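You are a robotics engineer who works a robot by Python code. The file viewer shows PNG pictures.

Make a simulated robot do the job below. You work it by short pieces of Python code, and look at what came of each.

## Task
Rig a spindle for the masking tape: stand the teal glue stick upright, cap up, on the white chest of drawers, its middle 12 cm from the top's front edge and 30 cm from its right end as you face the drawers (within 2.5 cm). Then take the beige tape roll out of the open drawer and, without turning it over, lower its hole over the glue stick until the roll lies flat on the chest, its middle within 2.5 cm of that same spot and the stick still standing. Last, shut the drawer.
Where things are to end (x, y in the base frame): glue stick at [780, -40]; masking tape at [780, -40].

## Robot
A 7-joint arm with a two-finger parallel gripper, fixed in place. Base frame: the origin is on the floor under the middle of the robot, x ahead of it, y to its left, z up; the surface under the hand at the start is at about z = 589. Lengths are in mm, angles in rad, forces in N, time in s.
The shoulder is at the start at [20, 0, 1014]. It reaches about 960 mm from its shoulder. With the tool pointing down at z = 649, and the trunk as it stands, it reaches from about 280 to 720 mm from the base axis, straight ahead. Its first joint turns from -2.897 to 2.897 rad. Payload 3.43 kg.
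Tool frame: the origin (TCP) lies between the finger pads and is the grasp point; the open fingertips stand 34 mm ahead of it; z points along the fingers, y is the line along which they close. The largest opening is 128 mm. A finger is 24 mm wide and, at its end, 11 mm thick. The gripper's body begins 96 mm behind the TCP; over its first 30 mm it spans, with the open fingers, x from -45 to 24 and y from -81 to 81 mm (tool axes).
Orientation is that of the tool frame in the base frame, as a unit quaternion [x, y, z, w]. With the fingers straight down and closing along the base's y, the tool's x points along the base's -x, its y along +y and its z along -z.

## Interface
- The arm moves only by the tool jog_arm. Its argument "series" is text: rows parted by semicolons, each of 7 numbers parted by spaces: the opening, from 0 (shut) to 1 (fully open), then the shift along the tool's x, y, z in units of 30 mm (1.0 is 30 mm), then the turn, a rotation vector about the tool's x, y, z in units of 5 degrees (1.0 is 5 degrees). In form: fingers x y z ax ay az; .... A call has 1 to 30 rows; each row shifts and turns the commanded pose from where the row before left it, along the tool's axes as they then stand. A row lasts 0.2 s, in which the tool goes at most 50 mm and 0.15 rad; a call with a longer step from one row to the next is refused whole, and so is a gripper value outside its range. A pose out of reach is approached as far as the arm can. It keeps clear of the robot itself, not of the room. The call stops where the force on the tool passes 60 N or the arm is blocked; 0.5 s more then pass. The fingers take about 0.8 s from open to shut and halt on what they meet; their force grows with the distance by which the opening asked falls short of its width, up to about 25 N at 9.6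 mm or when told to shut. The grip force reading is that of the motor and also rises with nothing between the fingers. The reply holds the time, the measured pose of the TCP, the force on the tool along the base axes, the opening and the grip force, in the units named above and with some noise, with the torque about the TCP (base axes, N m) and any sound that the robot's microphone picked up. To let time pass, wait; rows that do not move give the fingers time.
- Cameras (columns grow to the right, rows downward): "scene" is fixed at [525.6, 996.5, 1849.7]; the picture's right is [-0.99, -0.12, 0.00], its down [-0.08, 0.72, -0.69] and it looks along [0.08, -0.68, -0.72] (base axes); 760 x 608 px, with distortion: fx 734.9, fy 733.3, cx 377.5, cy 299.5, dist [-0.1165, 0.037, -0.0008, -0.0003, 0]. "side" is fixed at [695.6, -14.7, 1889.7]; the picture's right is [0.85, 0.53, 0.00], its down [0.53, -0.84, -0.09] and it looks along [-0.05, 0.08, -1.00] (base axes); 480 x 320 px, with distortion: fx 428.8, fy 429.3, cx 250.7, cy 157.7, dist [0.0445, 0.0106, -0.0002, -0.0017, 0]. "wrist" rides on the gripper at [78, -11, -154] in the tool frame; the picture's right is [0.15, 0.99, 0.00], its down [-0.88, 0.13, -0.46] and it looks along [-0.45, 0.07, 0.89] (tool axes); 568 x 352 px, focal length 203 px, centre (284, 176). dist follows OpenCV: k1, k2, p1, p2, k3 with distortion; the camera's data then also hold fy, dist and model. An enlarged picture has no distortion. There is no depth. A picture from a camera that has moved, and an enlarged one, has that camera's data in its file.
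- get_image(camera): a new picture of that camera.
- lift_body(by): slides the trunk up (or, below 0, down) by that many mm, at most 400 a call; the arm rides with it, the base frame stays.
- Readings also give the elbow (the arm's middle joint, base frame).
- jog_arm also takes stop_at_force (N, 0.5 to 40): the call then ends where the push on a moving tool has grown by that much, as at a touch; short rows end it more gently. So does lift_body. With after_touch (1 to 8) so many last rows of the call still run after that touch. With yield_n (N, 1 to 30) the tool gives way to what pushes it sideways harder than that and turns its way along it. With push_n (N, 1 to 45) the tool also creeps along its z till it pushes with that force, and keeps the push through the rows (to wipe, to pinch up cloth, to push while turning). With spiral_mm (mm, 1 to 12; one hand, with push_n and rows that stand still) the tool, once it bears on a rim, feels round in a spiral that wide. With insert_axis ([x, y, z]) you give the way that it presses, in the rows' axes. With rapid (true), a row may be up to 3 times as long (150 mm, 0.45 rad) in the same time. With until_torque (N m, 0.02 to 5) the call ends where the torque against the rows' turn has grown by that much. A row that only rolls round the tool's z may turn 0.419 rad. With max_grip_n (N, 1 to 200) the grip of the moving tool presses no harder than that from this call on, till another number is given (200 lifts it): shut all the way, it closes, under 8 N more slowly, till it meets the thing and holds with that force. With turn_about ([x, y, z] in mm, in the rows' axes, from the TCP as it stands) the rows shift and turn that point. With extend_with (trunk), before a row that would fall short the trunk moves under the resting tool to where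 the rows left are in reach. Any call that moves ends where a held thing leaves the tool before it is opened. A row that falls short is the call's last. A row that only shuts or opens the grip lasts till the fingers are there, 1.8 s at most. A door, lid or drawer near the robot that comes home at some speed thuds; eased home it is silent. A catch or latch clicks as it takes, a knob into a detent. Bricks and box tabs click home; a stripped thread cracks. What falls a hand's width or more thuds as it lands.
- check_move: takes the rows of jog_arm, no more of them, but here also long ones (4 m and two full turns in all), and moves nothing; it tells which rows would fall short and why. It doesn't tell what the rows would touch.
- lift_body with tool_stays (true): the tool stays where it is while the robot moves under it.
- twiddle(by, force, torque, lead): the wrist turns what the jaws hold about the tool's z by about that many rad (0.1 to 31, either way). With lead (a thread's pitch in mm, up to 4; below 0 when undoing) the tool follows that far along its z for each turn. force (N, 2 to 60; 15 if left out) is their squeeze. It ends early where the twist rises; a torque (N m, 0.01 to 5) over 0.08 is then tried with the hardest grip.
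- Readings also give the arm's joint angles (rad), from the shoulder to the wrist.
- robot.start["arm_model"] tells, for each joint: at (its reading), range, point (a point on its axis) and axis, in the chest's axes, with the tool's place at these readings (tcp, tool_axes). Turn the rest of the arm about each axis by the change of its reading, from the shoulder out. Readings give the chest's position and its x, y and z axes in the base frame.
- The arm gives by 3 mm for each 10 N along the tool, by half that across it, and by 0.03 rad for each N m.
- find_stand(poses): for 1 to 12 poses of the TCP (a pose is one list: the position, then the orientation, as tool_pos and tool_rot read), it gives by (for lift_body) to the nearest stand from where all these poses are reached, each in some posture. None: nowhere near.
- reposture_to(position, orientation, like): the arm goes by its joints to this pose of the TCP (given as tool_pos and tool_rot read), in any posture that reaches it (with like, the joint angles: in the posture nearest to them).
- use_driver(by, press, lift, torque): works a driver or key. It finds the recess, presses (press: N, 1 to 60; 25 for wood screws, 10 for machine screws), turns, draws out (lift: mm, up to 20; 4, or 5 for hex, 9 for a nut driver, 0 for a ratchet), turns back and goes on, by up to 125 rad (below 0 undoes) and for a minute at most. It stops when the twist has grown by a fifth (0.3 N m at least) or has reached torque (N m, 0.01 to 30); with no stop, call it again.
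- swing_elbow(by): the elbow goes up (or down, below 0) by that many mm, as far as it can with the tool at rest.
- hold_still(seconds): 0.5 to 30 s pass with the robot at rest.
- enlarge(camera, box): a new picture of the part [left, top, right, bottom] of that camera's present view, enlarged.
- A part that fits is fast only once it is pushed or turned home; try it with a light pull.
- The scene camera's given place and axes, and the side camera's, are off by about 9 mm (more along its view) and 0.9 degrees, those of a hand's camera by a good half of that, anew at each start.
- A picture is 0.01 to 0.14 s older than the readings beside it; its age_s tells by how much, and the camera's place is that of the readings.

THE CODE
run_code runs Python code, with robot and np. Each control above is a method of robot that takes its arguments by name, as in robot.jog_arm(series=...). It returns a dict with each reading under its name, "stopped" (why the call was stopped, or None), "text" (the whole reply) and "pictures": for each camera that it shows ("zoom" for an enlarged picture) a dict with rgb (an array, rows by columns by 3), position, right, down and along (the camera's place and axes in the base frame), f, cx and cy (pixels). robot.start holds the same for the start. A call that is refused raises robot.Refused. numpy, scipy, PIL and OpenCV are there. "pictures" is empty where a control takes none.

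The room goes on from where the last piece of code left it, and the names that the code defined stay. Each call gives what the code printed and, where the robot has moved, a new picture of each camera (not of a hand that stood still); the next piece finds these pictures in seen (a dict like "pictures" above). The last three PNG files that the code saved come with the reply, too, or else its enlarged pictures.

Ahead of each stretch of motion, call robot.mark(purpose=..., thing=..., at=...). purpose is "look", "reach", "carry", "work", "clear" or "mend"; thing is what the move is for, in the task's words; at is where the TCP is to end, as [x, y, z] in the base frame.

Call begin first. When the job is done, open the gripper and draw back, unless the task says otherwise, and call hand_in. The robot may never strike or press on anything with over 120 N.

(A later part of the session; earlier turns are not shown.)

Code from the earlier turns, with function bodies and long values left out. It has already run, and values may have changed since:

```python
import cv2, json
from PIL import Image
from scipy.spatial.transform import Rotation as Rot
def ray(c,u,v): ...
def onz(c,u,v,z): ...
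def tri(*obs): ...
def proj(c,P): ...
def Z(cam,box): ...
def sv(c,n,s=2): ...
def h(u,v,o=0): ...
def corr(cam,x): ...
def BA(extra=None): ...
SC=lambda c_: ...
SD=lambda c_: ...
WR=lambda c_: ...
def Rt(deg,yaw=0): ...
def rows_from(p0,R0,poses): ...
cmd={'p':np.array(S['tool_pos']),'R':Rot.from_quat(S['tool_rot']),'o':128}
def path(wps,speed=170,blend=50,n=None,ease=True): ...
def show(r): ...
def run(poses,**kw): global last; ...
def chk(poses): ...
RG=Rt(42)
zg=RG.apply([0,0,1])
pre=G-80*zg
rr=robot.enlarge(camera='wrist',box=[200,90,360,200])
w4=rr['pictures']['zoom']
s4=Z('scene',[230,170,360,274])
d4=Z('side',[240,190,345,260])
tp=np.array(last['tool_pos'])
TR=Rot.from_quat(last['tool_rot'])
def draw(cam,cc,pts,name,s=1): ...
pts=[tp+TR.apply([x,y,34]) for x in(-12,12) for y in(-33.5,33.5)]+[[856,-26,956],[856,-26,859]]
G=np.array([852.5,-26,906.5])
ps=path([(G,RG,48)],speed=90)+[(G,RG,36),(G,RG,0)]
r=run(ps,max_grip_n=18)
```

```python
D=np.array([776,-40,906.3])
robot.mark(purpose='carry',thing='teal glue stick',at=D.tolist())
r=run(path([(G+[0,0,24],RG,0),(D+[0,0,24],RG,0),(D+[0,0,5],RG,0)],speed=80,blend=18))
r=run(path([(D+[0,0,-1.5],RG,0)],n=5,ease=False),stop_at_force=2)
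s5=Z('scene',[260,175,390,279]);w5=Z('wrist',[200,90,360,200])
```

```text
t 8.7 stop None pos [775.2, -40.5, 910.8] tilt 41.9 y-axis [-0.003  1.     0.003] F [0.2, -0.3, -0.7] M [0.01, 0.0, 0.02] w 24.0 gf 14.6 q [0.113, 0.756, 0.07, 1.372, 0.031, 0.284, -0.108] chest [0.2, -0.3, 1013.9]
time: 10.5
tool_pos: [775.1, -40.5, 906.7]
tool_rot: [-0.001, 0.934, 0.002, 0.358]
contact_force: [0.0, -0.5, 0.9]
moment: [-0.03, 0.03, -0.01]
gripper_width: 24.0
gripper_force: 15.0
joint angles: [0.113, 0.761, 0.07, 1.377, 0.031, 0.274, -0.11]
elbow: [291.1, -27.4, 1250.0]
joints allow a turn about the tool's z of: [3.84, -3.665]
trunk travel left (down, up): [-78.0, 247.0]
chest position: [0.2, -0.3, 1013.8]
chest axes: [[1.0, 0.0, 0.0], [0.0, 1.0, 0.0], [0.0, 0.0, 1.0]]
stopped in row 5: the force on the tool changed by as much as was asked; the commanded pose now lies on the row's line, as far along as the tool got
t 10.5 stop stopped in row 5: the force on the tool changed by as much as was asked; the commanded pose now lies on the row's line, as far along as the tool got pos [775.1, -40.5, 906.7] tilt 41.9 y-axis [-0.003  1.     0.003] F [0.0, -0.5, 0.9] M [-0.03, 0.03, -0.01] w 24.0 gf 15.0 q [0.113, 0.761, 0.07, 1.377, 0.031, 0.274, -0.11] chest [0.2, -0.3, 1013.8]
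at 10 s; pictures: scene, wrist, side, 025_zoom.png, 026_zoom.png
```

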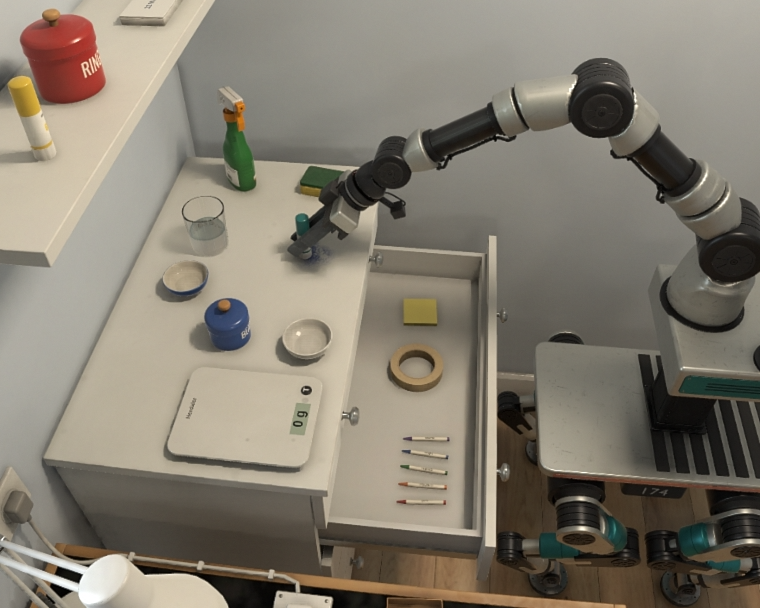

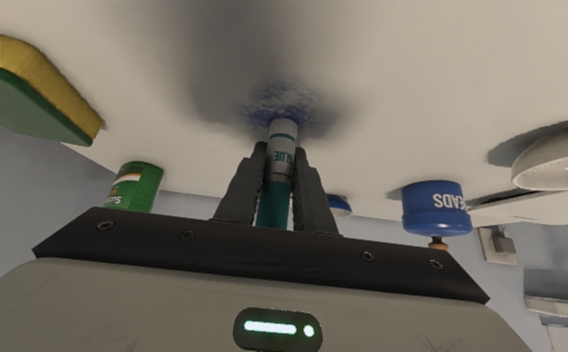

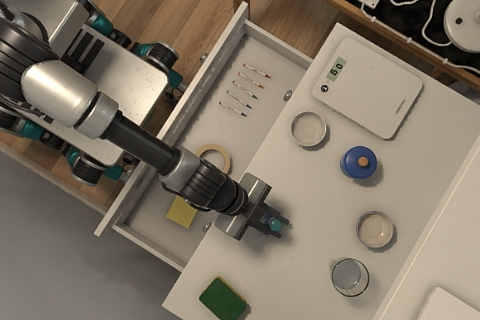

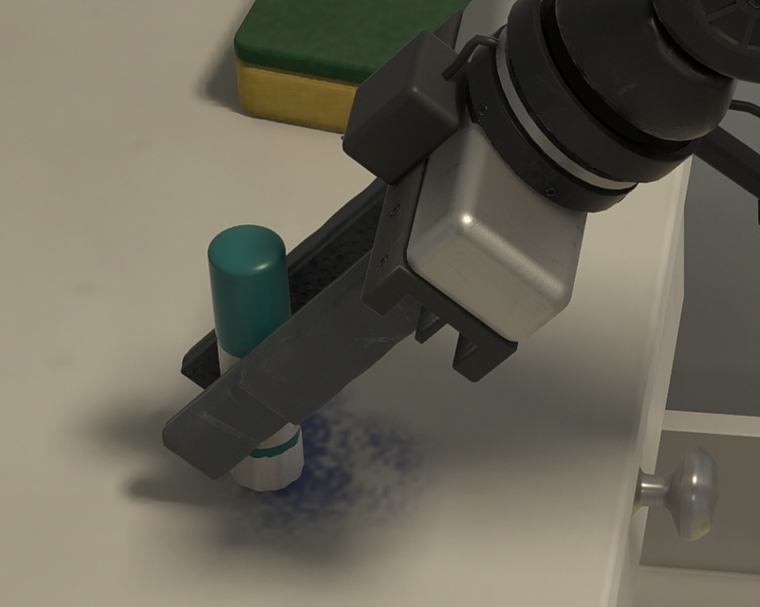

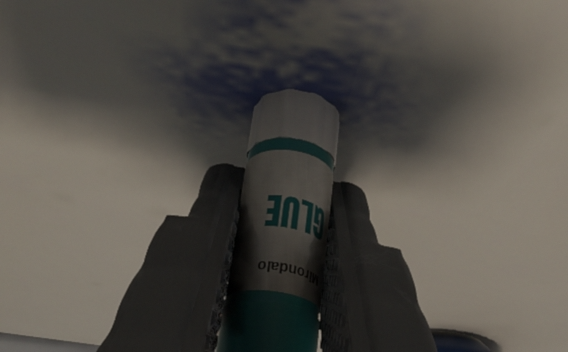

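```python
cmd['R']=RG;p0=cmd['p'].copy()
RT=Rt(20);zt=RT.apply([0,0,1]);TG=np.array([539,8,629.])
op=[(p0,RG,32),(p0,RG,48),(p0,RG,58)]
cmd['o']=58
back=p0-80*zg
ps=op+path([(back,RG,75)],speed=120)
robot.mark(purpose='clear',thing='teal glue stick',at=back.tolist())
r=run(ps)
ps=path([([545,4,975],Rt(24),120),([539,8,688],RT,128)],speed=190,blend=90)
chk(ps)
robot.mark(purpose='reach',thing='beige tape roll',at=TG.tolist())
r=run(ps);print(cmd['p'])
```

```text
t 13.0 stop None pos [720.8, -41.4, 966.5] tilt 42.1 y-axis [-0.001  1.     0.002] F [0.7, -0.9, -0.9] M [0.02, 0.01, 0.04] w 73.8 gf 0.1 q [0.138, 0.545, 0.086, 1.576, 0.038, 0.29, -0.115] chest [0.2, -0.3, 1013.9]
15 every row is in reach
t 16.5 stop None pos [538.6, 7.2, 686.0] tilt 20.0 y-axis [-0.002  1.     0.002] F [-0.3, 0.0, 0.1] M [0.02, -0.03, -0.03] w 127.5 gf 0.1 q [-0.024, 0.794, -0.009, 2.009, -0.037, -0.01, 0.056] chest [0.2, -0.3, 1013.9]
[539.   8. 688.]
at 17 s; pictures: scene, wrist, side
```

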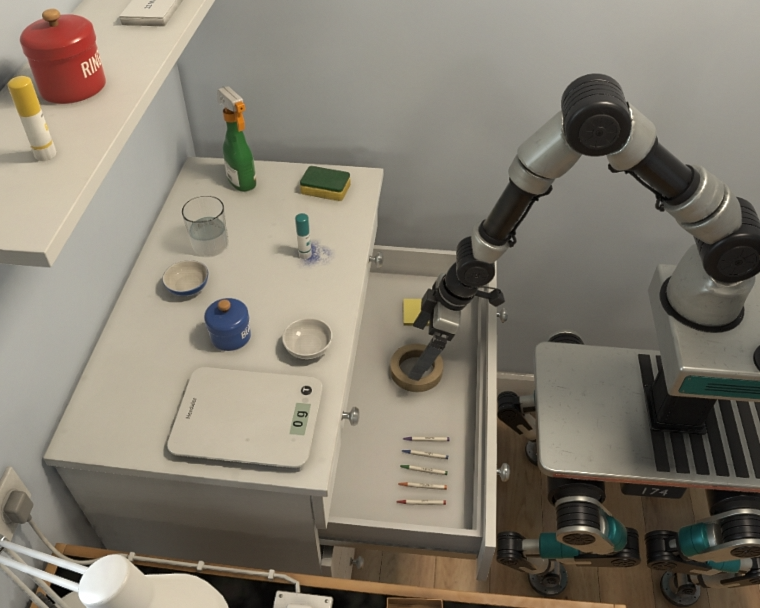

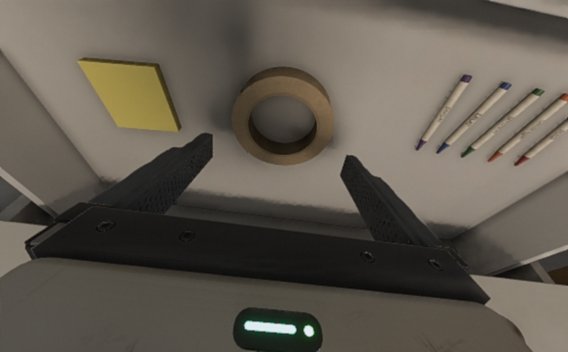

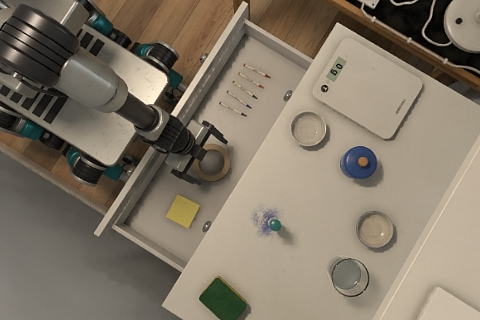

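```python
w6=Z('wrist',[180,55,390,195]);s6=Z('scene',[350,300,480,404]);d6=Z('side',[155,115,260,190])
s7=Z('scene',[260,190,360,270]);d7=Z('side',[230,195,320,255])
tp=np.array(last['tool_pos']);TR=Rot.from_quat(last['tool_rot'])
def circ(c_,r_,z,n=16): return [[c_[0]+r_*np.cos(t),c_[1]+r_*np.sin(t),z] for t in np.linspace(0,2*np.pi,n,endpoint=False)]
pts=[tp+TR.apply([x,y,34]) for x in(-11,11) for y in(-64,64)]+circ((548,8),56,613)+circ((548,8),38,613)
draw(w6,WR(w6),pts,'a.png',2);draw(s6,SC(s6),pts,'b.png');draw(d6,SD(d6),pts,'c.png',2)
hsv=cv2.cvtColor(d7['rgb'],cv2.COLOR_RGB2HSV);m=((hsv[...,0]>70)&(hsv[...,0]<100)&(hsv[...,1]>90)).astype(np.uint8)
m=cv2.morphologyEx(cv2.morphologyEx(m,cv2.MORPH_CLOSE,np.ones((7,7))),cv2.MORPH_OPEN,np.ones((7,7)));v,u=np.nonzero(m);print('stick',onz(SD(d7),u.mean(),v.mean(),938))
```

```text
stick [780.56697393 -42.6740703  938.        ]
at 17 s; pictures: a.png, b.png, c.png
```

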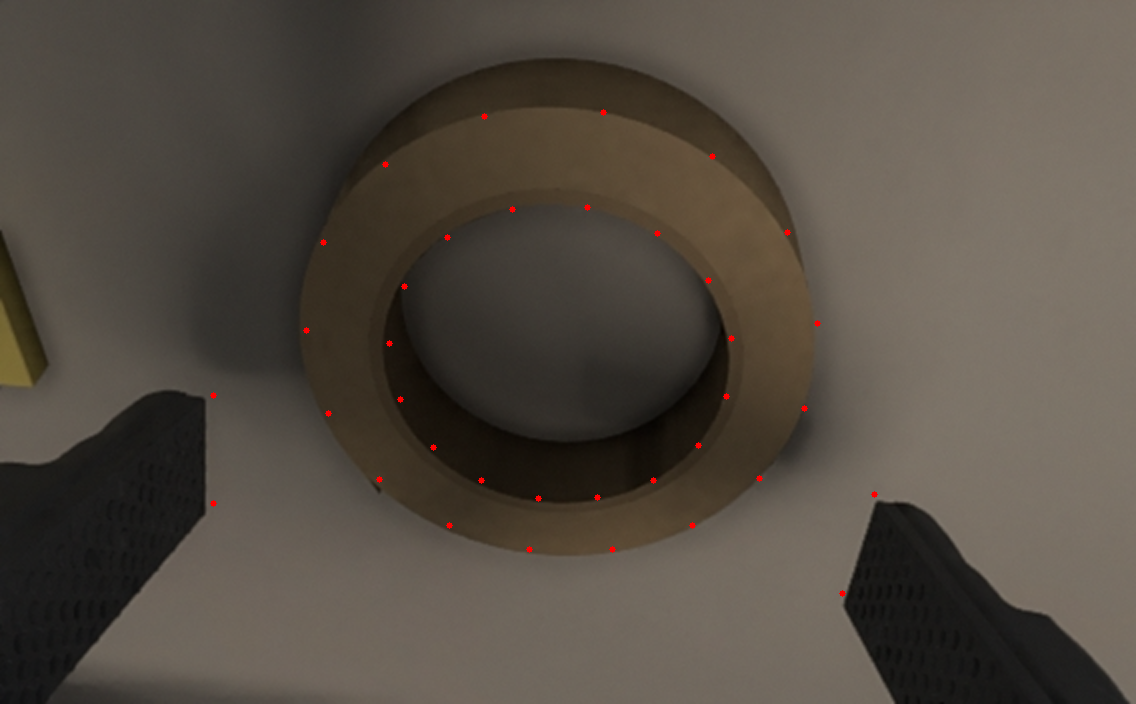

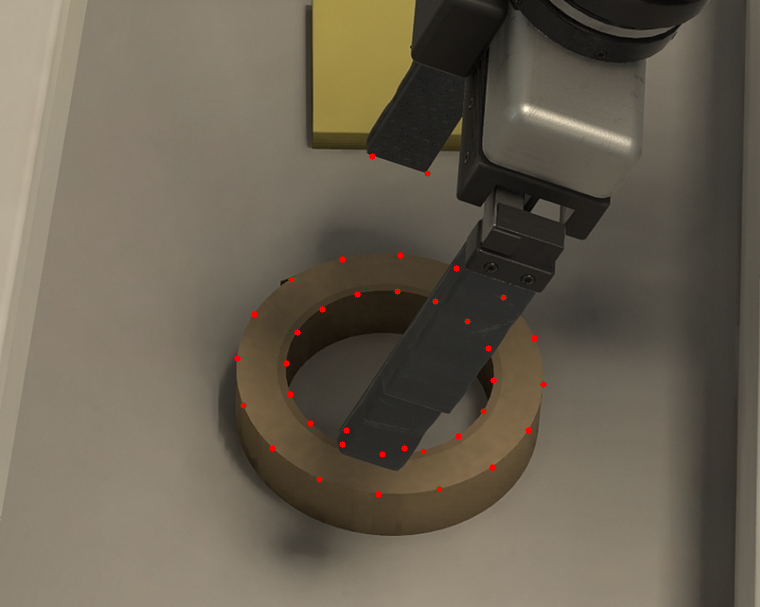

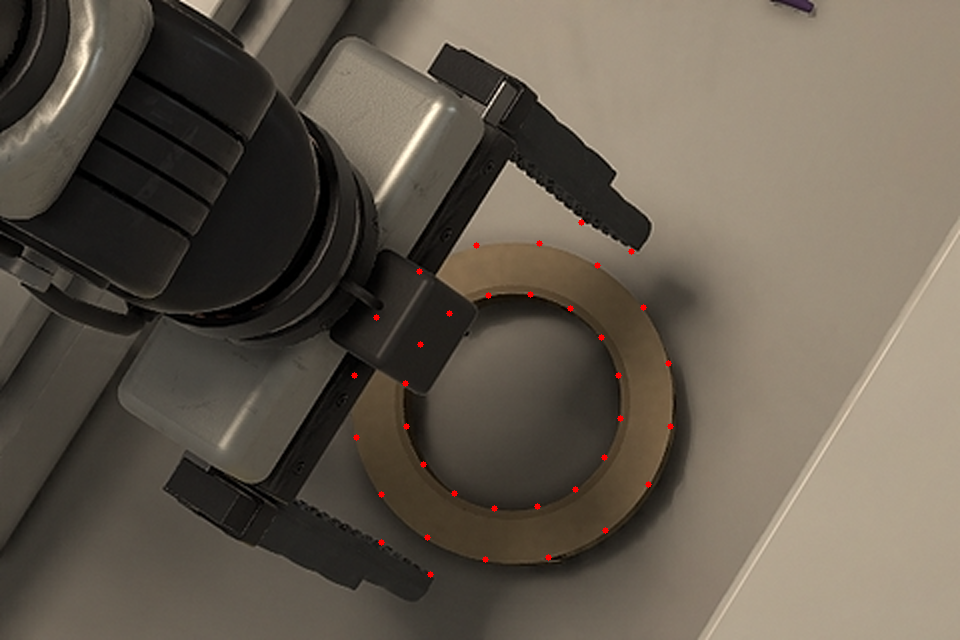

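```python
TG=np.array([539,8,630.])
robot.mark(purpose='reach',thing='beige tape roll',at=TG.tolist())
r=run(path([(TG,RT,128)],speed=70)+[(TG,RT,120),(TG,RT,0)],max_grip_n=22)
s6=Z('scene',[350,300,480,404])
```

```text
t 19.2 stop None pos [539.0, 7.4, 630.2] tilt 20.0 y-axis [-0.002  1.    -0.   ] F [0.4, -0.5, -0.2] M [0.03, 0.03, 0.0] w 108.9 gf 18.1 q [-0.03, 0.942, -0.012, 1.95, -0.033, -0.099, 0.056] chest [0.2, -0.3, 1013.9]
at 19 s; pictures: scene, wrist, side, 038_zoom.png
```

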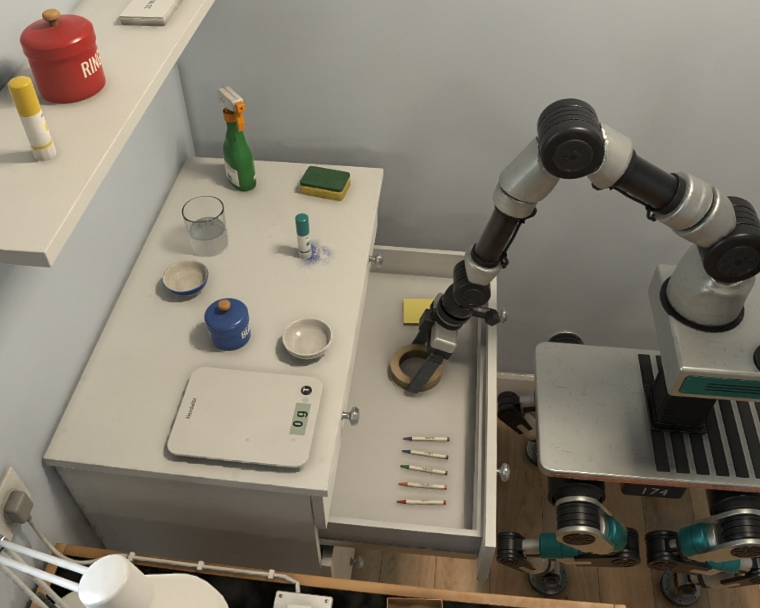

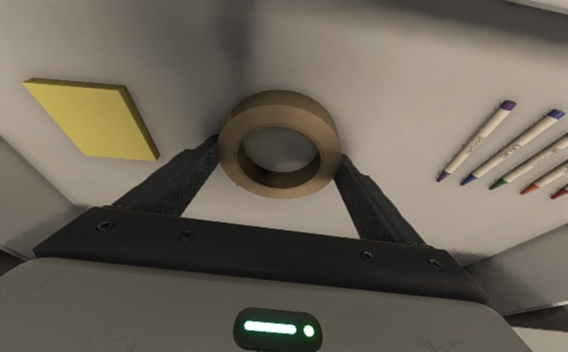

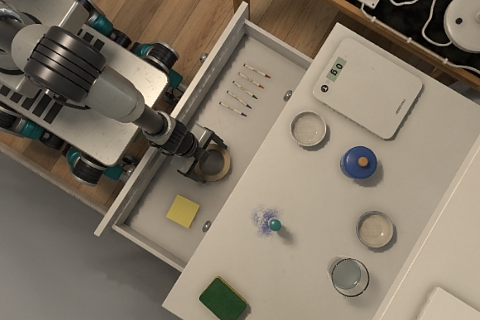

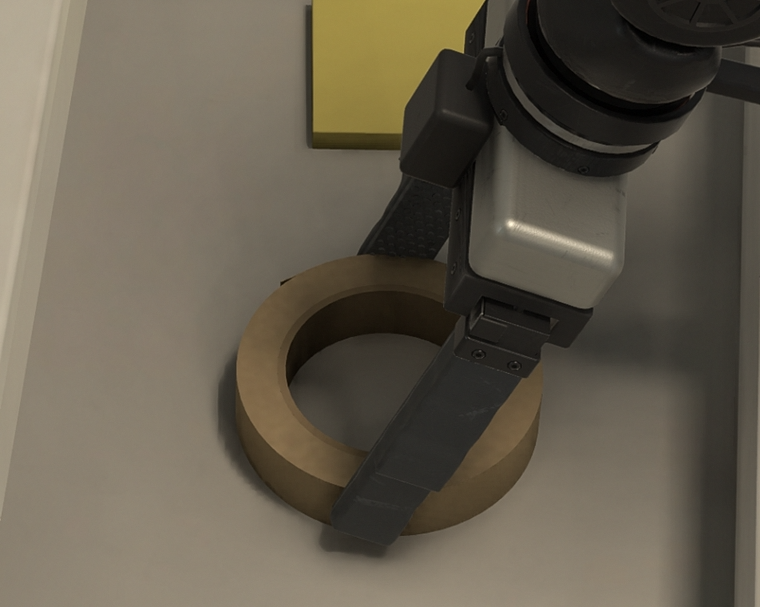

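```python
TD=np.array([771,-41,900.])
ps=path([([539,8,1035],RT,0),([771,-41,1022],RT,0)],speed=170,blend=115)
chk(ps)
robot.mark(purpose='carry',thing='beige tape roll',at=TD.tolist())
r=run(ps)
w6=Z('wrist',[180,55,390,215]);s6=Z('scene',[235,140,385,280]);d6=Z('side',[215,180,335,270])
tp=np.array(last['tool_pos']);TR=Rot.from_quat(last['tool_rot'])
pts=circ(tp[:2]+[9,0],56,tp[2]-17)+[[780,-42,956],[780,-42,859]]
draw(w6,WR(w6),pts,'a.png',2);draw(s6,SC(s6),pts,'b.png');draw(d6,SD(d6),pts,'c.png',2)
```

```text
21 every row is in reach
t 24.0 stop None pos [772.2, -39.3, 1021.4] tilt 20.0 y-axis [-0.002  1.     0.002] F [0.3, -0.4, -0.6] M [0.0, 0.05, 0.0] w 108.3 gf 22.5 q [0.065, 1.026, 0.01, 0.391, 0.012, 1.375, -0.061] chest [0.3, -0.3, 1013.9]
at 24 s; pictures: scene, wrist, side, a.png, b.png, c.png
```

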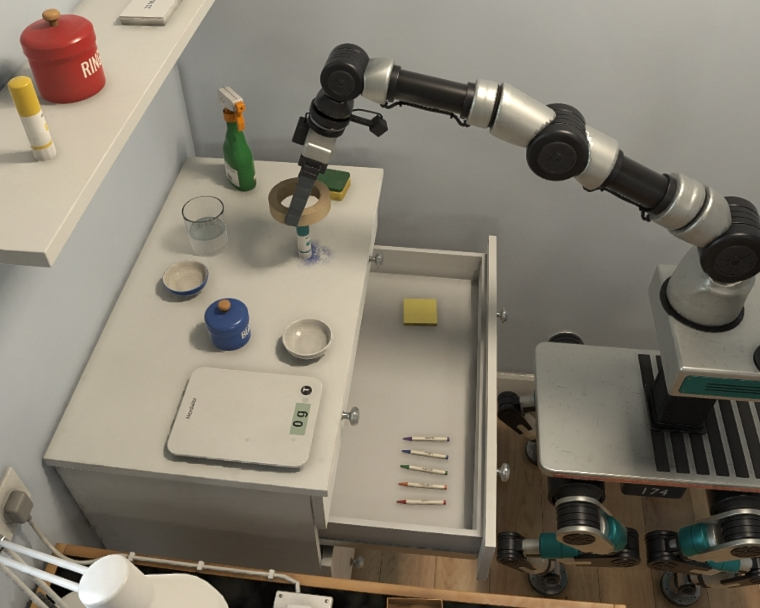

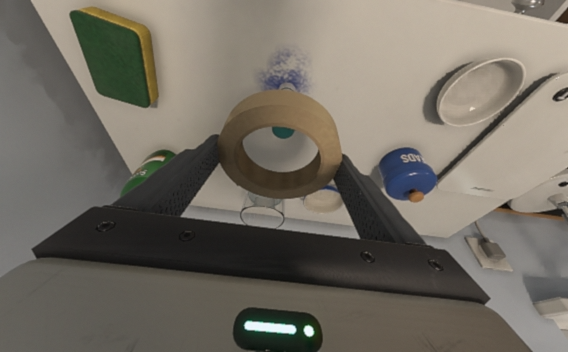

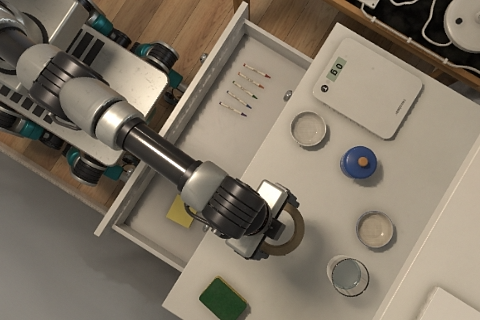

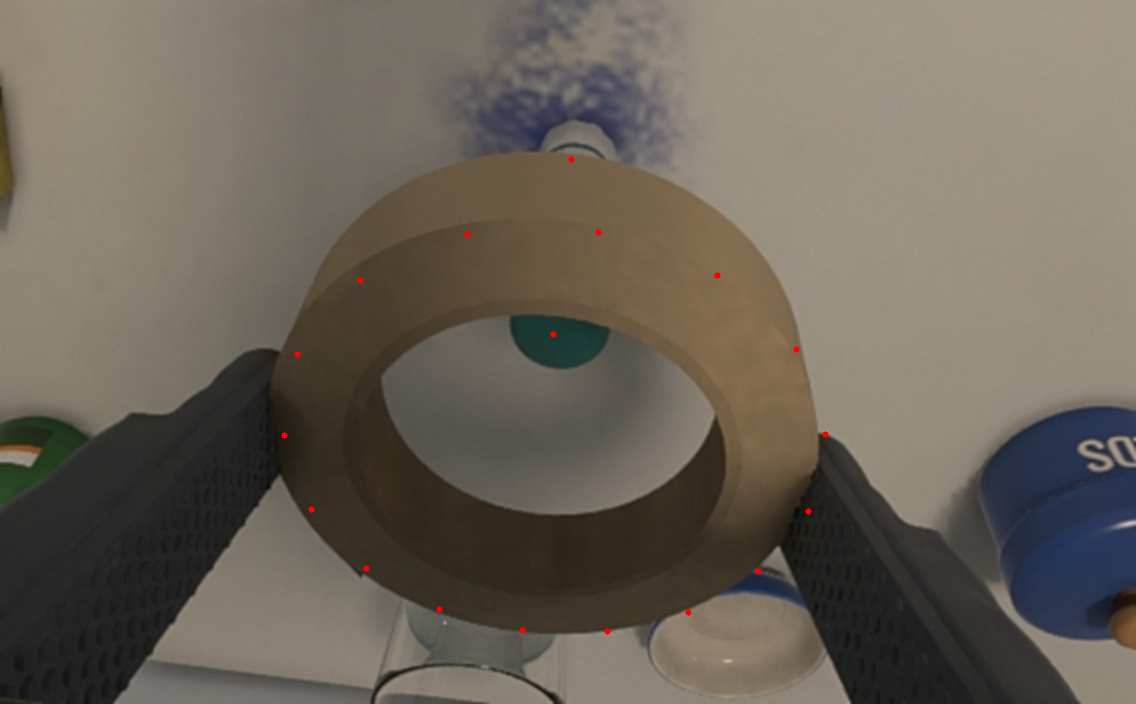

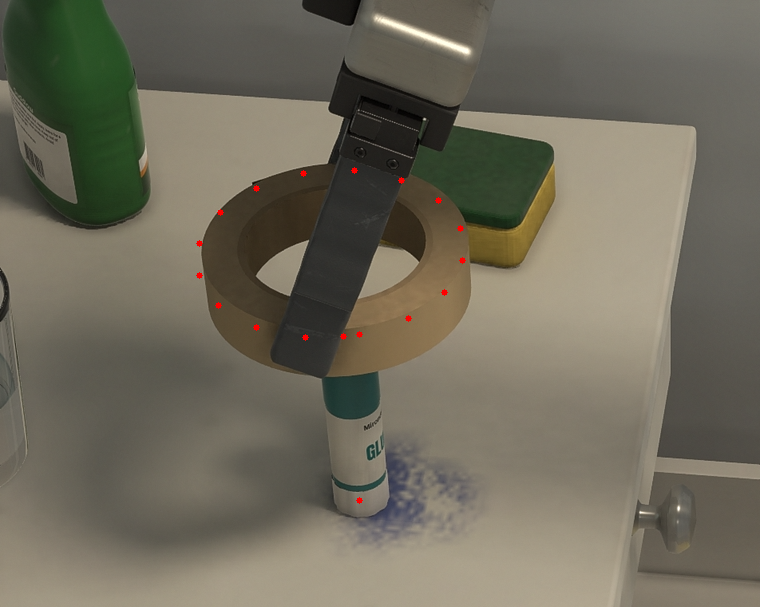

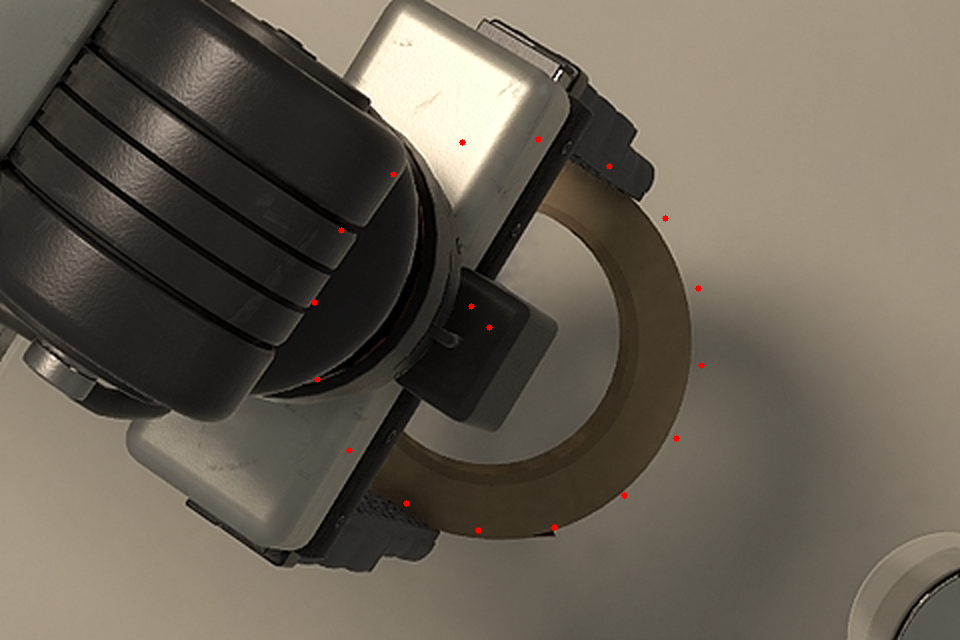

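```python
TD=np.array([771.5,-40,900.])
robot.mark(purpose='carry',thing='beige tape roll',at=TD.tolist())
r=run(path([(TD+[0,0,8],RT,0)],speed=85))
if not r['stopped']: r=run(path([(TD+[0,0,-4],RT,0)],n=7,ease=False),stop_at_force=2.5)
s6=Z('scene',[235,160,385,300])
```

```text
t 26.3 stop None pos [771.8, -39.7, 907.5] tilt 20.0 y-axis [-0.002  1.     0.002] F [0.7, -0.4, -1.9] M [0.01, 0.02, -0.01] w 108.3 gf 22.2 q [0.066, 0.974, 0.012, 0.824, 0.014, 0.997, -0.068] chest [0.3, -0.3, 1013.9]
time: 28.1
tool_pos: [771.7, -41.4, 902.2]
tool_rot: [0.0, 0.985, 0.0, 0.174]
contact_force: [0.6, -0.1, 0.7]
moment: [0.0, -0.07, 0.01]
gripper_width: 108.3
gripper_force: 21.8
joint angles: [0.065, 0.976, 0.012, 0.836, 0.014, 0.981, -0.066]
elbow: [339.0, -20.1, 1186.8]
joints allow a turn about the tool's z of: [3.316, -3.142]
trunk travel left (down, up): [-78.0, 247.0]
chest position: [0.2, -0.3, 1013.8]
chest axes: [[1.0, 0.0, 0.0], [0.0, 1.0, 0.0], [0.0, 0.0, 1.0]]
stopped in row 7: the force on the tool changed by as much as was asked; the commanded pose now lies on the row's line, as far along as the tool got
t 28.1 stop stopped in row 7: the force on the tool changed by as much as was asked; the commanded pose now lies on the row's line, as far along as the tool got pos [771.7, -41.4, 902.2] tilt 20.0 y-axis [0. 1. 0.] F [0.6, -0.1, 0.7] M [0.0, -0.07, 0.01] w 108.3 gf 21.8 q [0.065, 0.976, 0.012, 0.836, 0.014, 0.981, -0.066] chest [0.2, -0.3, 1013.8]
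at 28 s; pictures: scene, wrist, side, 048_zoom.png
```

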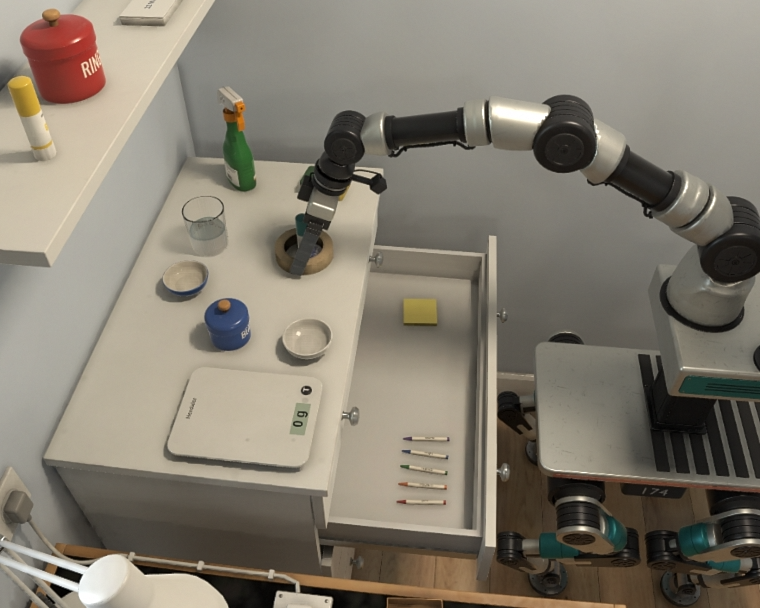

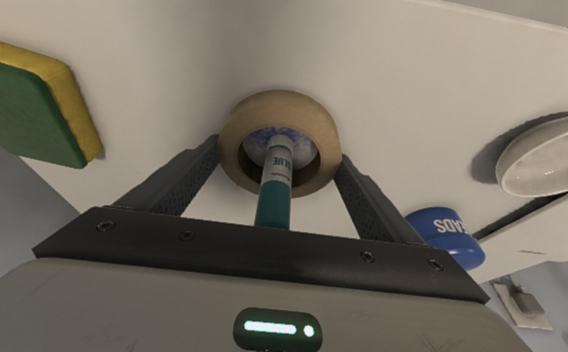

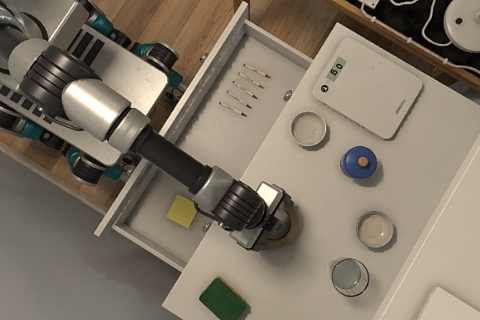

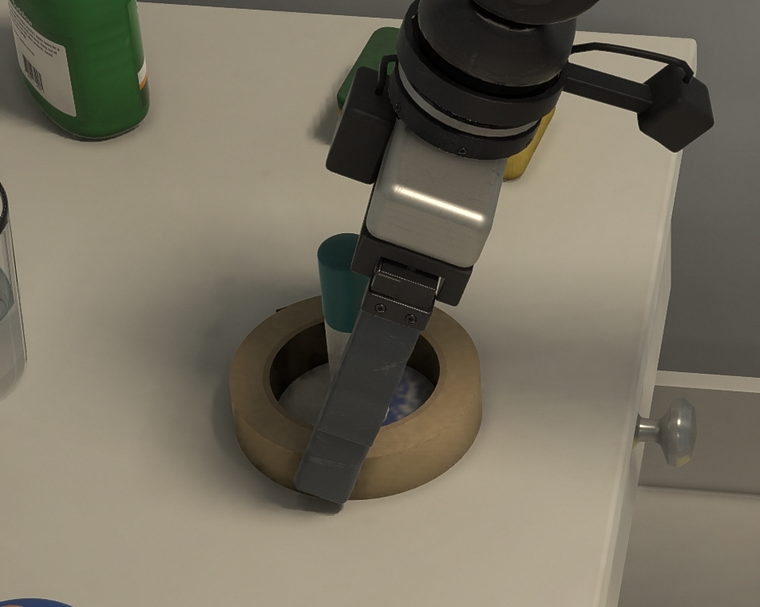

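```python
cmd['R']=RT;p0=cmd['p'].copy();cmd['o']=128
back=p0+[-50,0,100]
ps1=[(p0,RT,118),(p0,RT,128),(p0,RT,128)]+path([(back,RT,128)],speed=130)
keep=dict(cmd);cmd.update(p=back)
A=np.array([352,60,682.])
ps2=path([([600,0,985],Rt(15),90),([345,60,830],Rt(6),20),(A,Rt(10),20)],speed=190,blend=70)
cmd.update(p=A,R=Rt(10),o=20)
cmd.update(keep)
chk(ps1+ps2+[([560,60,672],Rt(35),20),([650,60,672],Rt(35),20)])
for p,R,o in ps2: print(p.round(),round(o))
robot.mark(purpose='clear',thing='beige tape roll',at=back.tolist())
r=run(ps1)
s6=Z('scene',[235,160,385,300])
```

```text
30 every row is in reach
[ 710.  -38. 1001.] 124
[688. -30. 997.] 117
[653. -18. 992.] 107
[620.  -7. 985.] 96
[588.   2. 973.] 87
[556.  10. 958.] 78
[526.  17. 940.] 70
[495.  25. 921.] 61
[465.  32. 903.] 53
[434.  39. 884.] 45
[404.  46. 866.] 36
[377.  52. 845.] 29
[359.  57. 819.] 24
[350.  59. 789.] 21
[349.  60. 755.] 20
[350.  60. 718.] 20
[351.  60. 694.] 20
[352.  60. 682.] 20
t 31.1 stop None pos [722.5, -39.8, 1002.4] tilt 20.0 y-axis [-0.002  1.    -0.   ] F [0.3, -0.1, -0.4] M [0.0, 0.02, 0.01] w 127.5 gf 0.1 q [0.072, 0.726, 0.014, 1.004, 0.016, 1.061, -0.07] chest [0.2, -0.3, 1013.9]
at 31 s; pictures: scene, wrist, side, 052_zoom.png
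```

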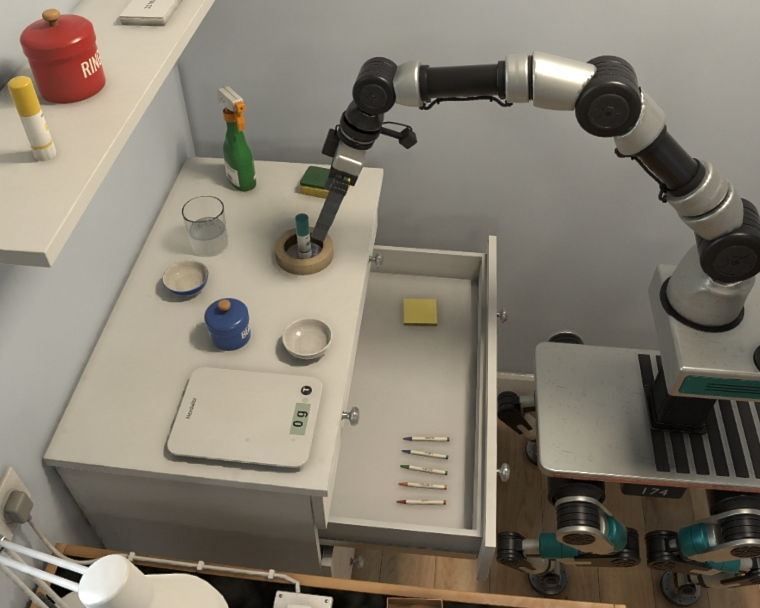

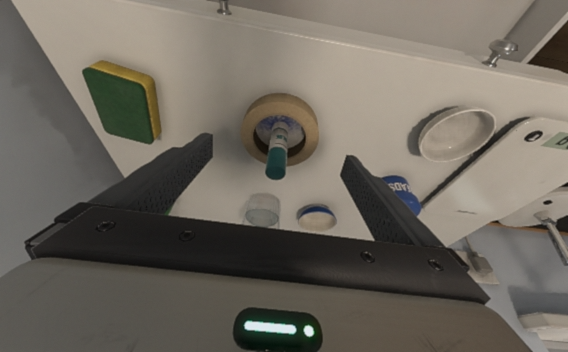

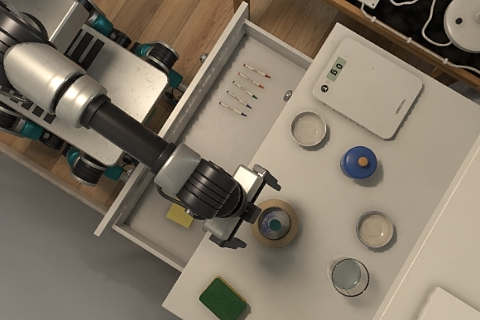

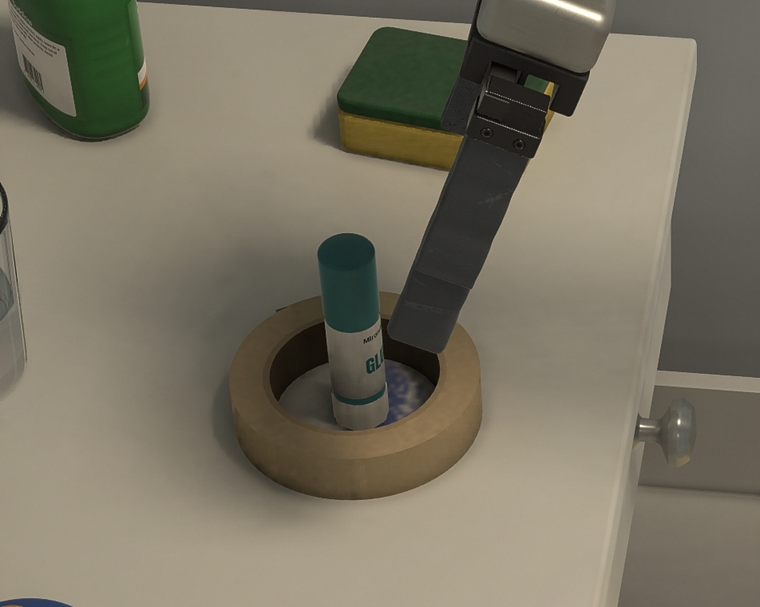

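```python
robot.mark(purpose='reach',thing='drawer',at=A.tolist())
r=run(ps2)
s6=Z('scene',[430,240,680,440]);d6=Z('side',[215,180,335,270])
```

```text
t 35.2 stop None pos [352.1, 63.1, 680.3] tilt 9.9 y-axis [0.004 1.    0.004] F [0.9, -0.1, 0.2] M [0.0, 0.02, 0.01] w 20.0 gf 0.0 q [-0.293, 0.661, -0.087, 2.452, -0.126, -0.14, 0.358] chest [0.2, -0.3, 1013.9]
at 35 s; pictures: scene, wrist, side, 055_zoom.png, 056_zoom.png
```

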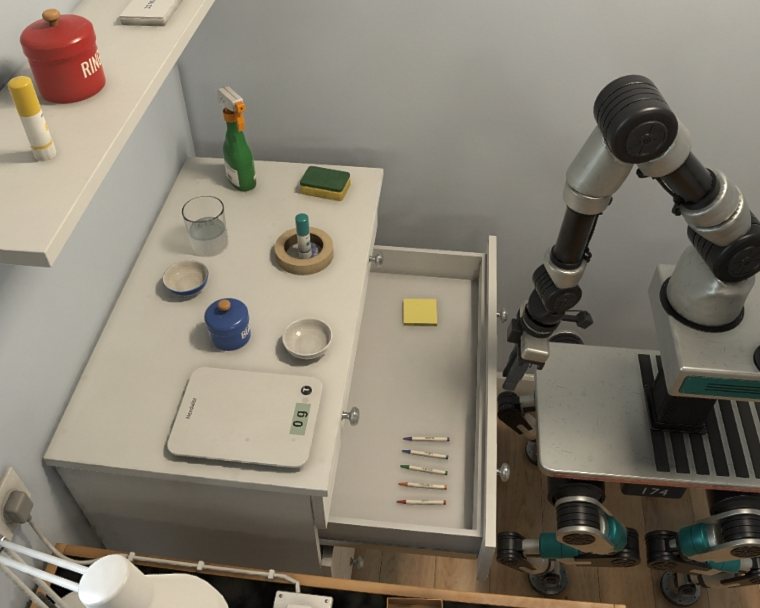

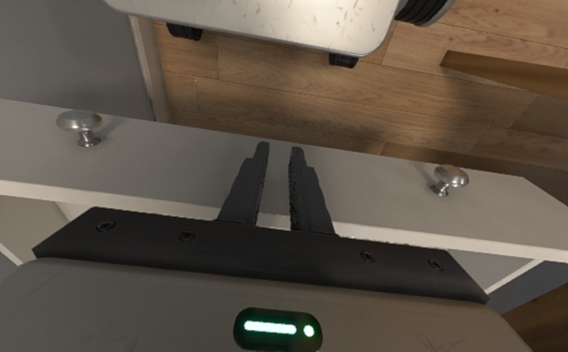

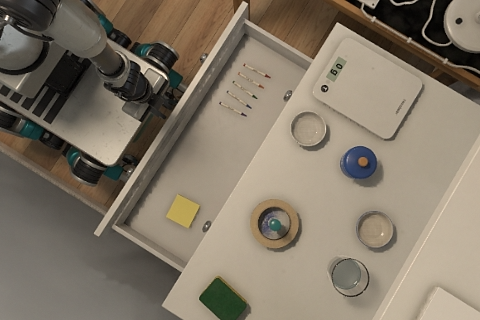

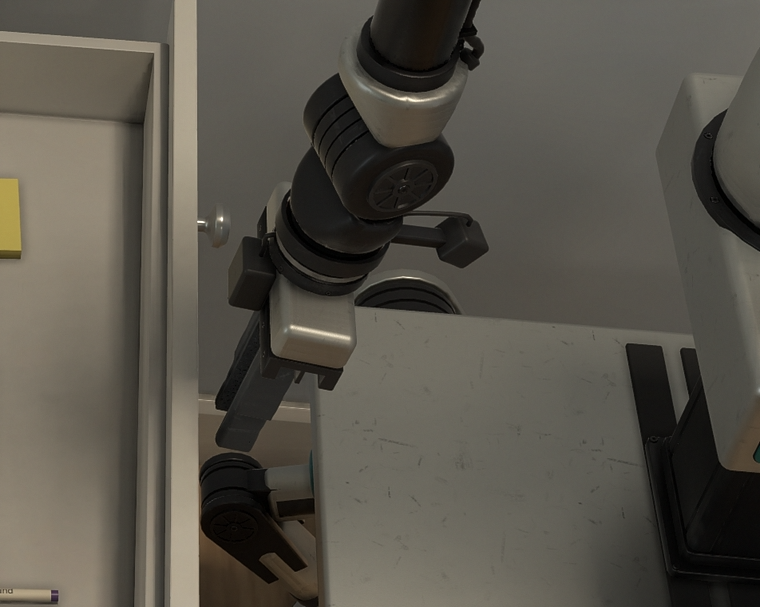

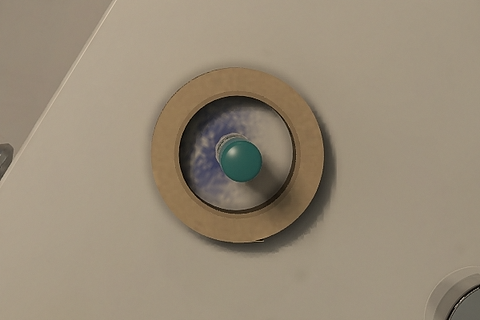

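```python
print('roll',onz(SD(d6),238,155,884).round(1),'stick',onz(SD(d6),242,160,956).round(1))
RD=Rt(35)
robot.mark(purpose='work',thing='drawer',at=[641,60,670])
ps=path([([560,60,671],RD,20),([621,60,671],RD,20)],speed=65,blend=30)
print(len(ps));r=run(ps);print(r['text'])
s6=Z('scene',[280,380,480,580])
```

```text
roll [780.2 -41.6 884. ] stick [777.8 -41.  956. ]
23
t 40.2 stop None pos [620.8, 63.1, 670.5] tilt 34.7 y-axis [-0.002  1.     0.006] F [-1.7, 1.5, -1.4] M [0.01, 0.1, 0.0] w 19.9 gf 0.2 q [-0.276, 0.956, -0.175, 1.859, -0.087, -0.264, 0.309] chest [0.2, -0.3, 1013.8]
time: 40.2
tool_pos: [620.8, 63.1, 670.5]
tool_rot: [0.0, 0.955, 0.003, 0.298]
contact_force: [-1.7, 1.5, -1.4]
moment: [0.01, 0.1, 0.0]
gripper_width: 19.9
gripper_force: 0.2
joint angles: [-0.276, 0.956, -0.175, 1.859, -0.087, -0.264, 0.309]
elbow: [325.2, 76.9, 1192.1]
joints allow a turn about the tool's z of: [5.061, -5.236]
trunk travel left (down, up): [-78.0, 247.0]
chest position: [0.2, -0.3, 1013.8]
chest axes: [[1.0, 0.0, 0.0], [0.0, 1.0, 0.0], [0.0, 0.0, 1.0]]
at 40 s; pictures: scene, wrist, side, 059_zoom.png
```

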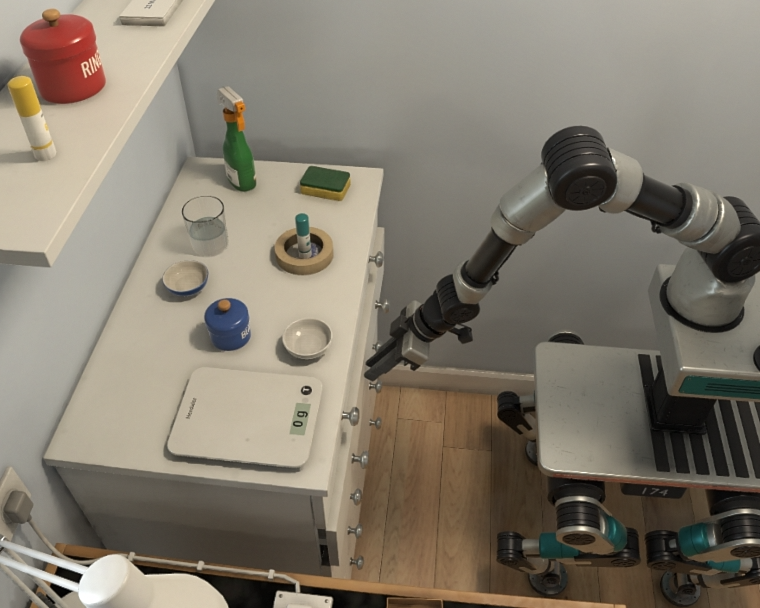

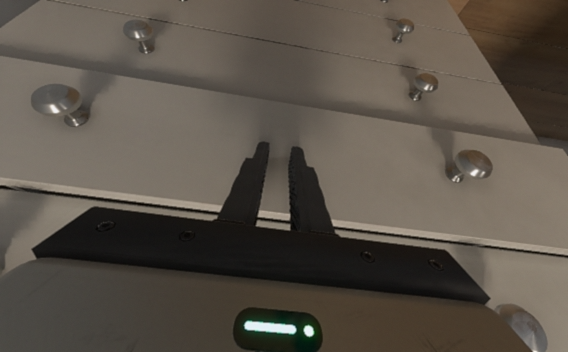

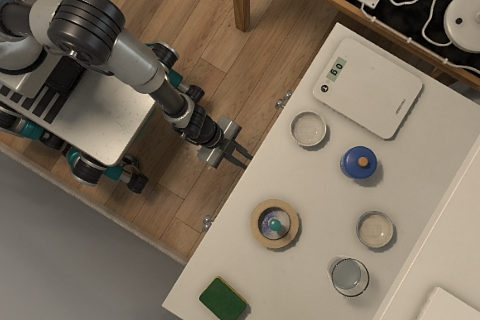

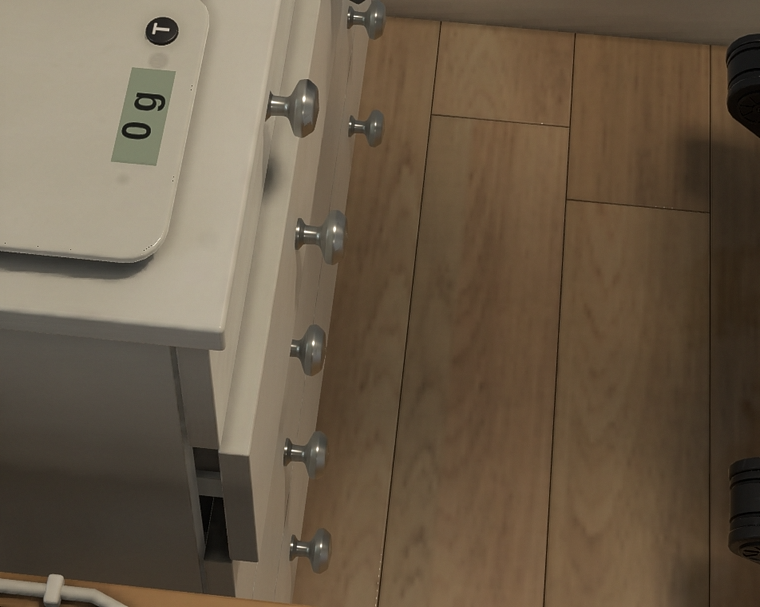

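```python
robot.mark(purpose='work',thing='drawer',at=[642,60,671])
r=run(path([([651,60,671],RD,20)],n=10,ease=False),stop_at_force=10)
s6=Z('scene',[280,380,480,580])
```

```text
time: 42.4
tool_pos: [638.7, 61.4, 671.3]
tool_rot: [0.0, 0.954, 0.002, 0.299]
contact_force: [-1.1, -0.3, -0.9]
moment: [0.0, 0.05, -0.01]
gripper_width: 20.3
gripper_force: 0.0
joint angles: [-0.262, 0.974, -0.166, 1.801, -0.093, -0.225, 0.307]
elbow: [327.4, 75.5, 1187.4]
joints allow a turn about the tool's z of: [5.061, -5.411]
trunk travel left (down, up): [-78.0, 247.0]
chest position: [0.2, -0.3, 1013.8]
chest axes: [[1.0, 0.0, 0.0], [0.0, 1.0, 0.0], [0.0, 0.0, 1.0]]
heard: click
stopped in row 9: the force on the tool changed by as much as was asked; the commanded pose now lies on the row's line, as far along as the tool got
t 42.4 stop stopped in row 9: the force on the tool changed by as much as was asked; the commanded pose now lies on the row's line, as far along as the tool got pos [638.7, 61.4, 671.3] tilt 34.8 y-axis [-0.001  1.     0.004] F [-1.1, -0.3, -0.9] M [0.0, 0.05, -0.01] w 20.3 gf 0.0 q [-0.262, 0.974, -0.166, 1.801, -0.093, -0.225, 0.307] chest [0.2, -0.3, 1013.8]
at 42 s; pictures: scene, wrist, side, 062_zoom.png
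```

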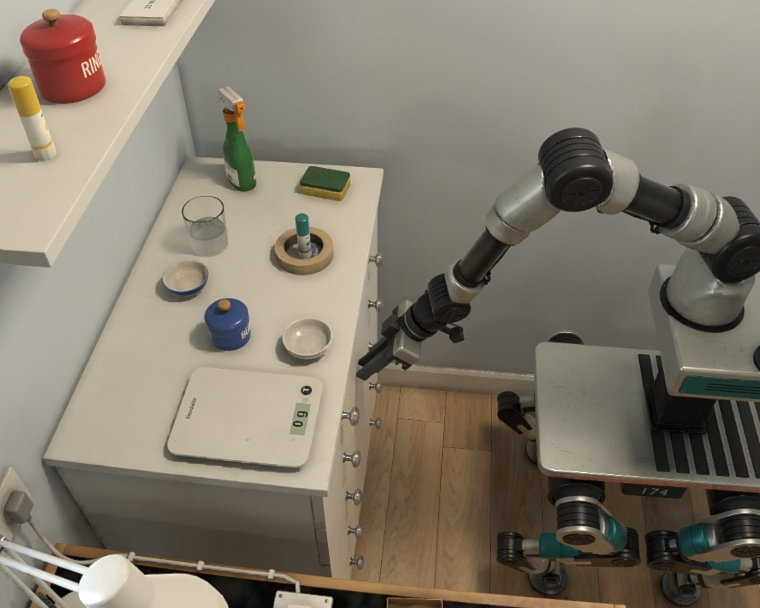

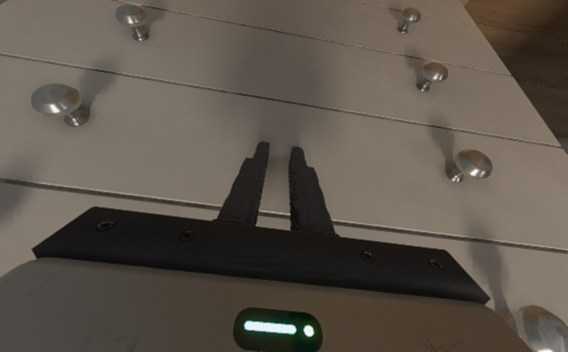

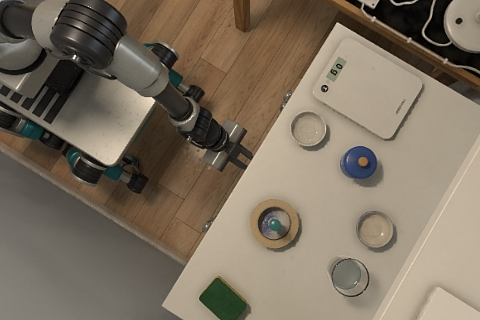

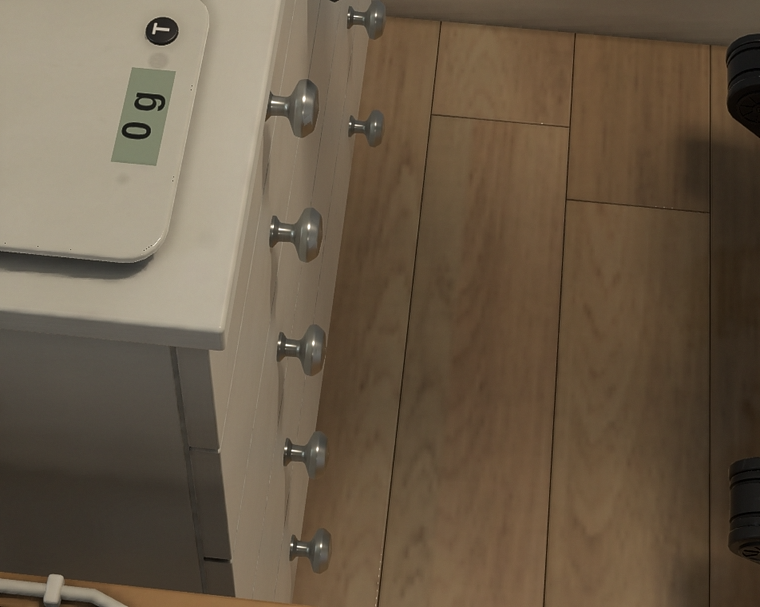

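```python
cmd['R']=RD
E=np.array([520,60,760.])
robot.mark(purpose='clear',thing='drawer',at=E.tolist())
r=run(path([(cmd['p']+0.15*(E-cmd['p']),RD,20),(E,RD,128)],speed=130,blend=5))
s6=Z('scene',[250,195,360,290]);d6=Z('side',[215,180,335,270]);s7=Z('scene',[280,380,480,580])
```

```text
t 44.5 stop None pos [519.2, 59.3, 758.2] tilt 35.3 y-axis [0.003 1.    0.005] F [0.1, -0.6, 0.5] M [0.02, 0.0, 0.02] w 127.8 gf 0.1 q [-0.38, 0.609, -0.241, 2.278, -0.038, -0.335, 0.265] chest [0.2, -0.3, 1013.9]
at 44 s; pictures: scene, wrist, side, 065_zoom.png, 066_zoom.png, 067_zoom.png
```

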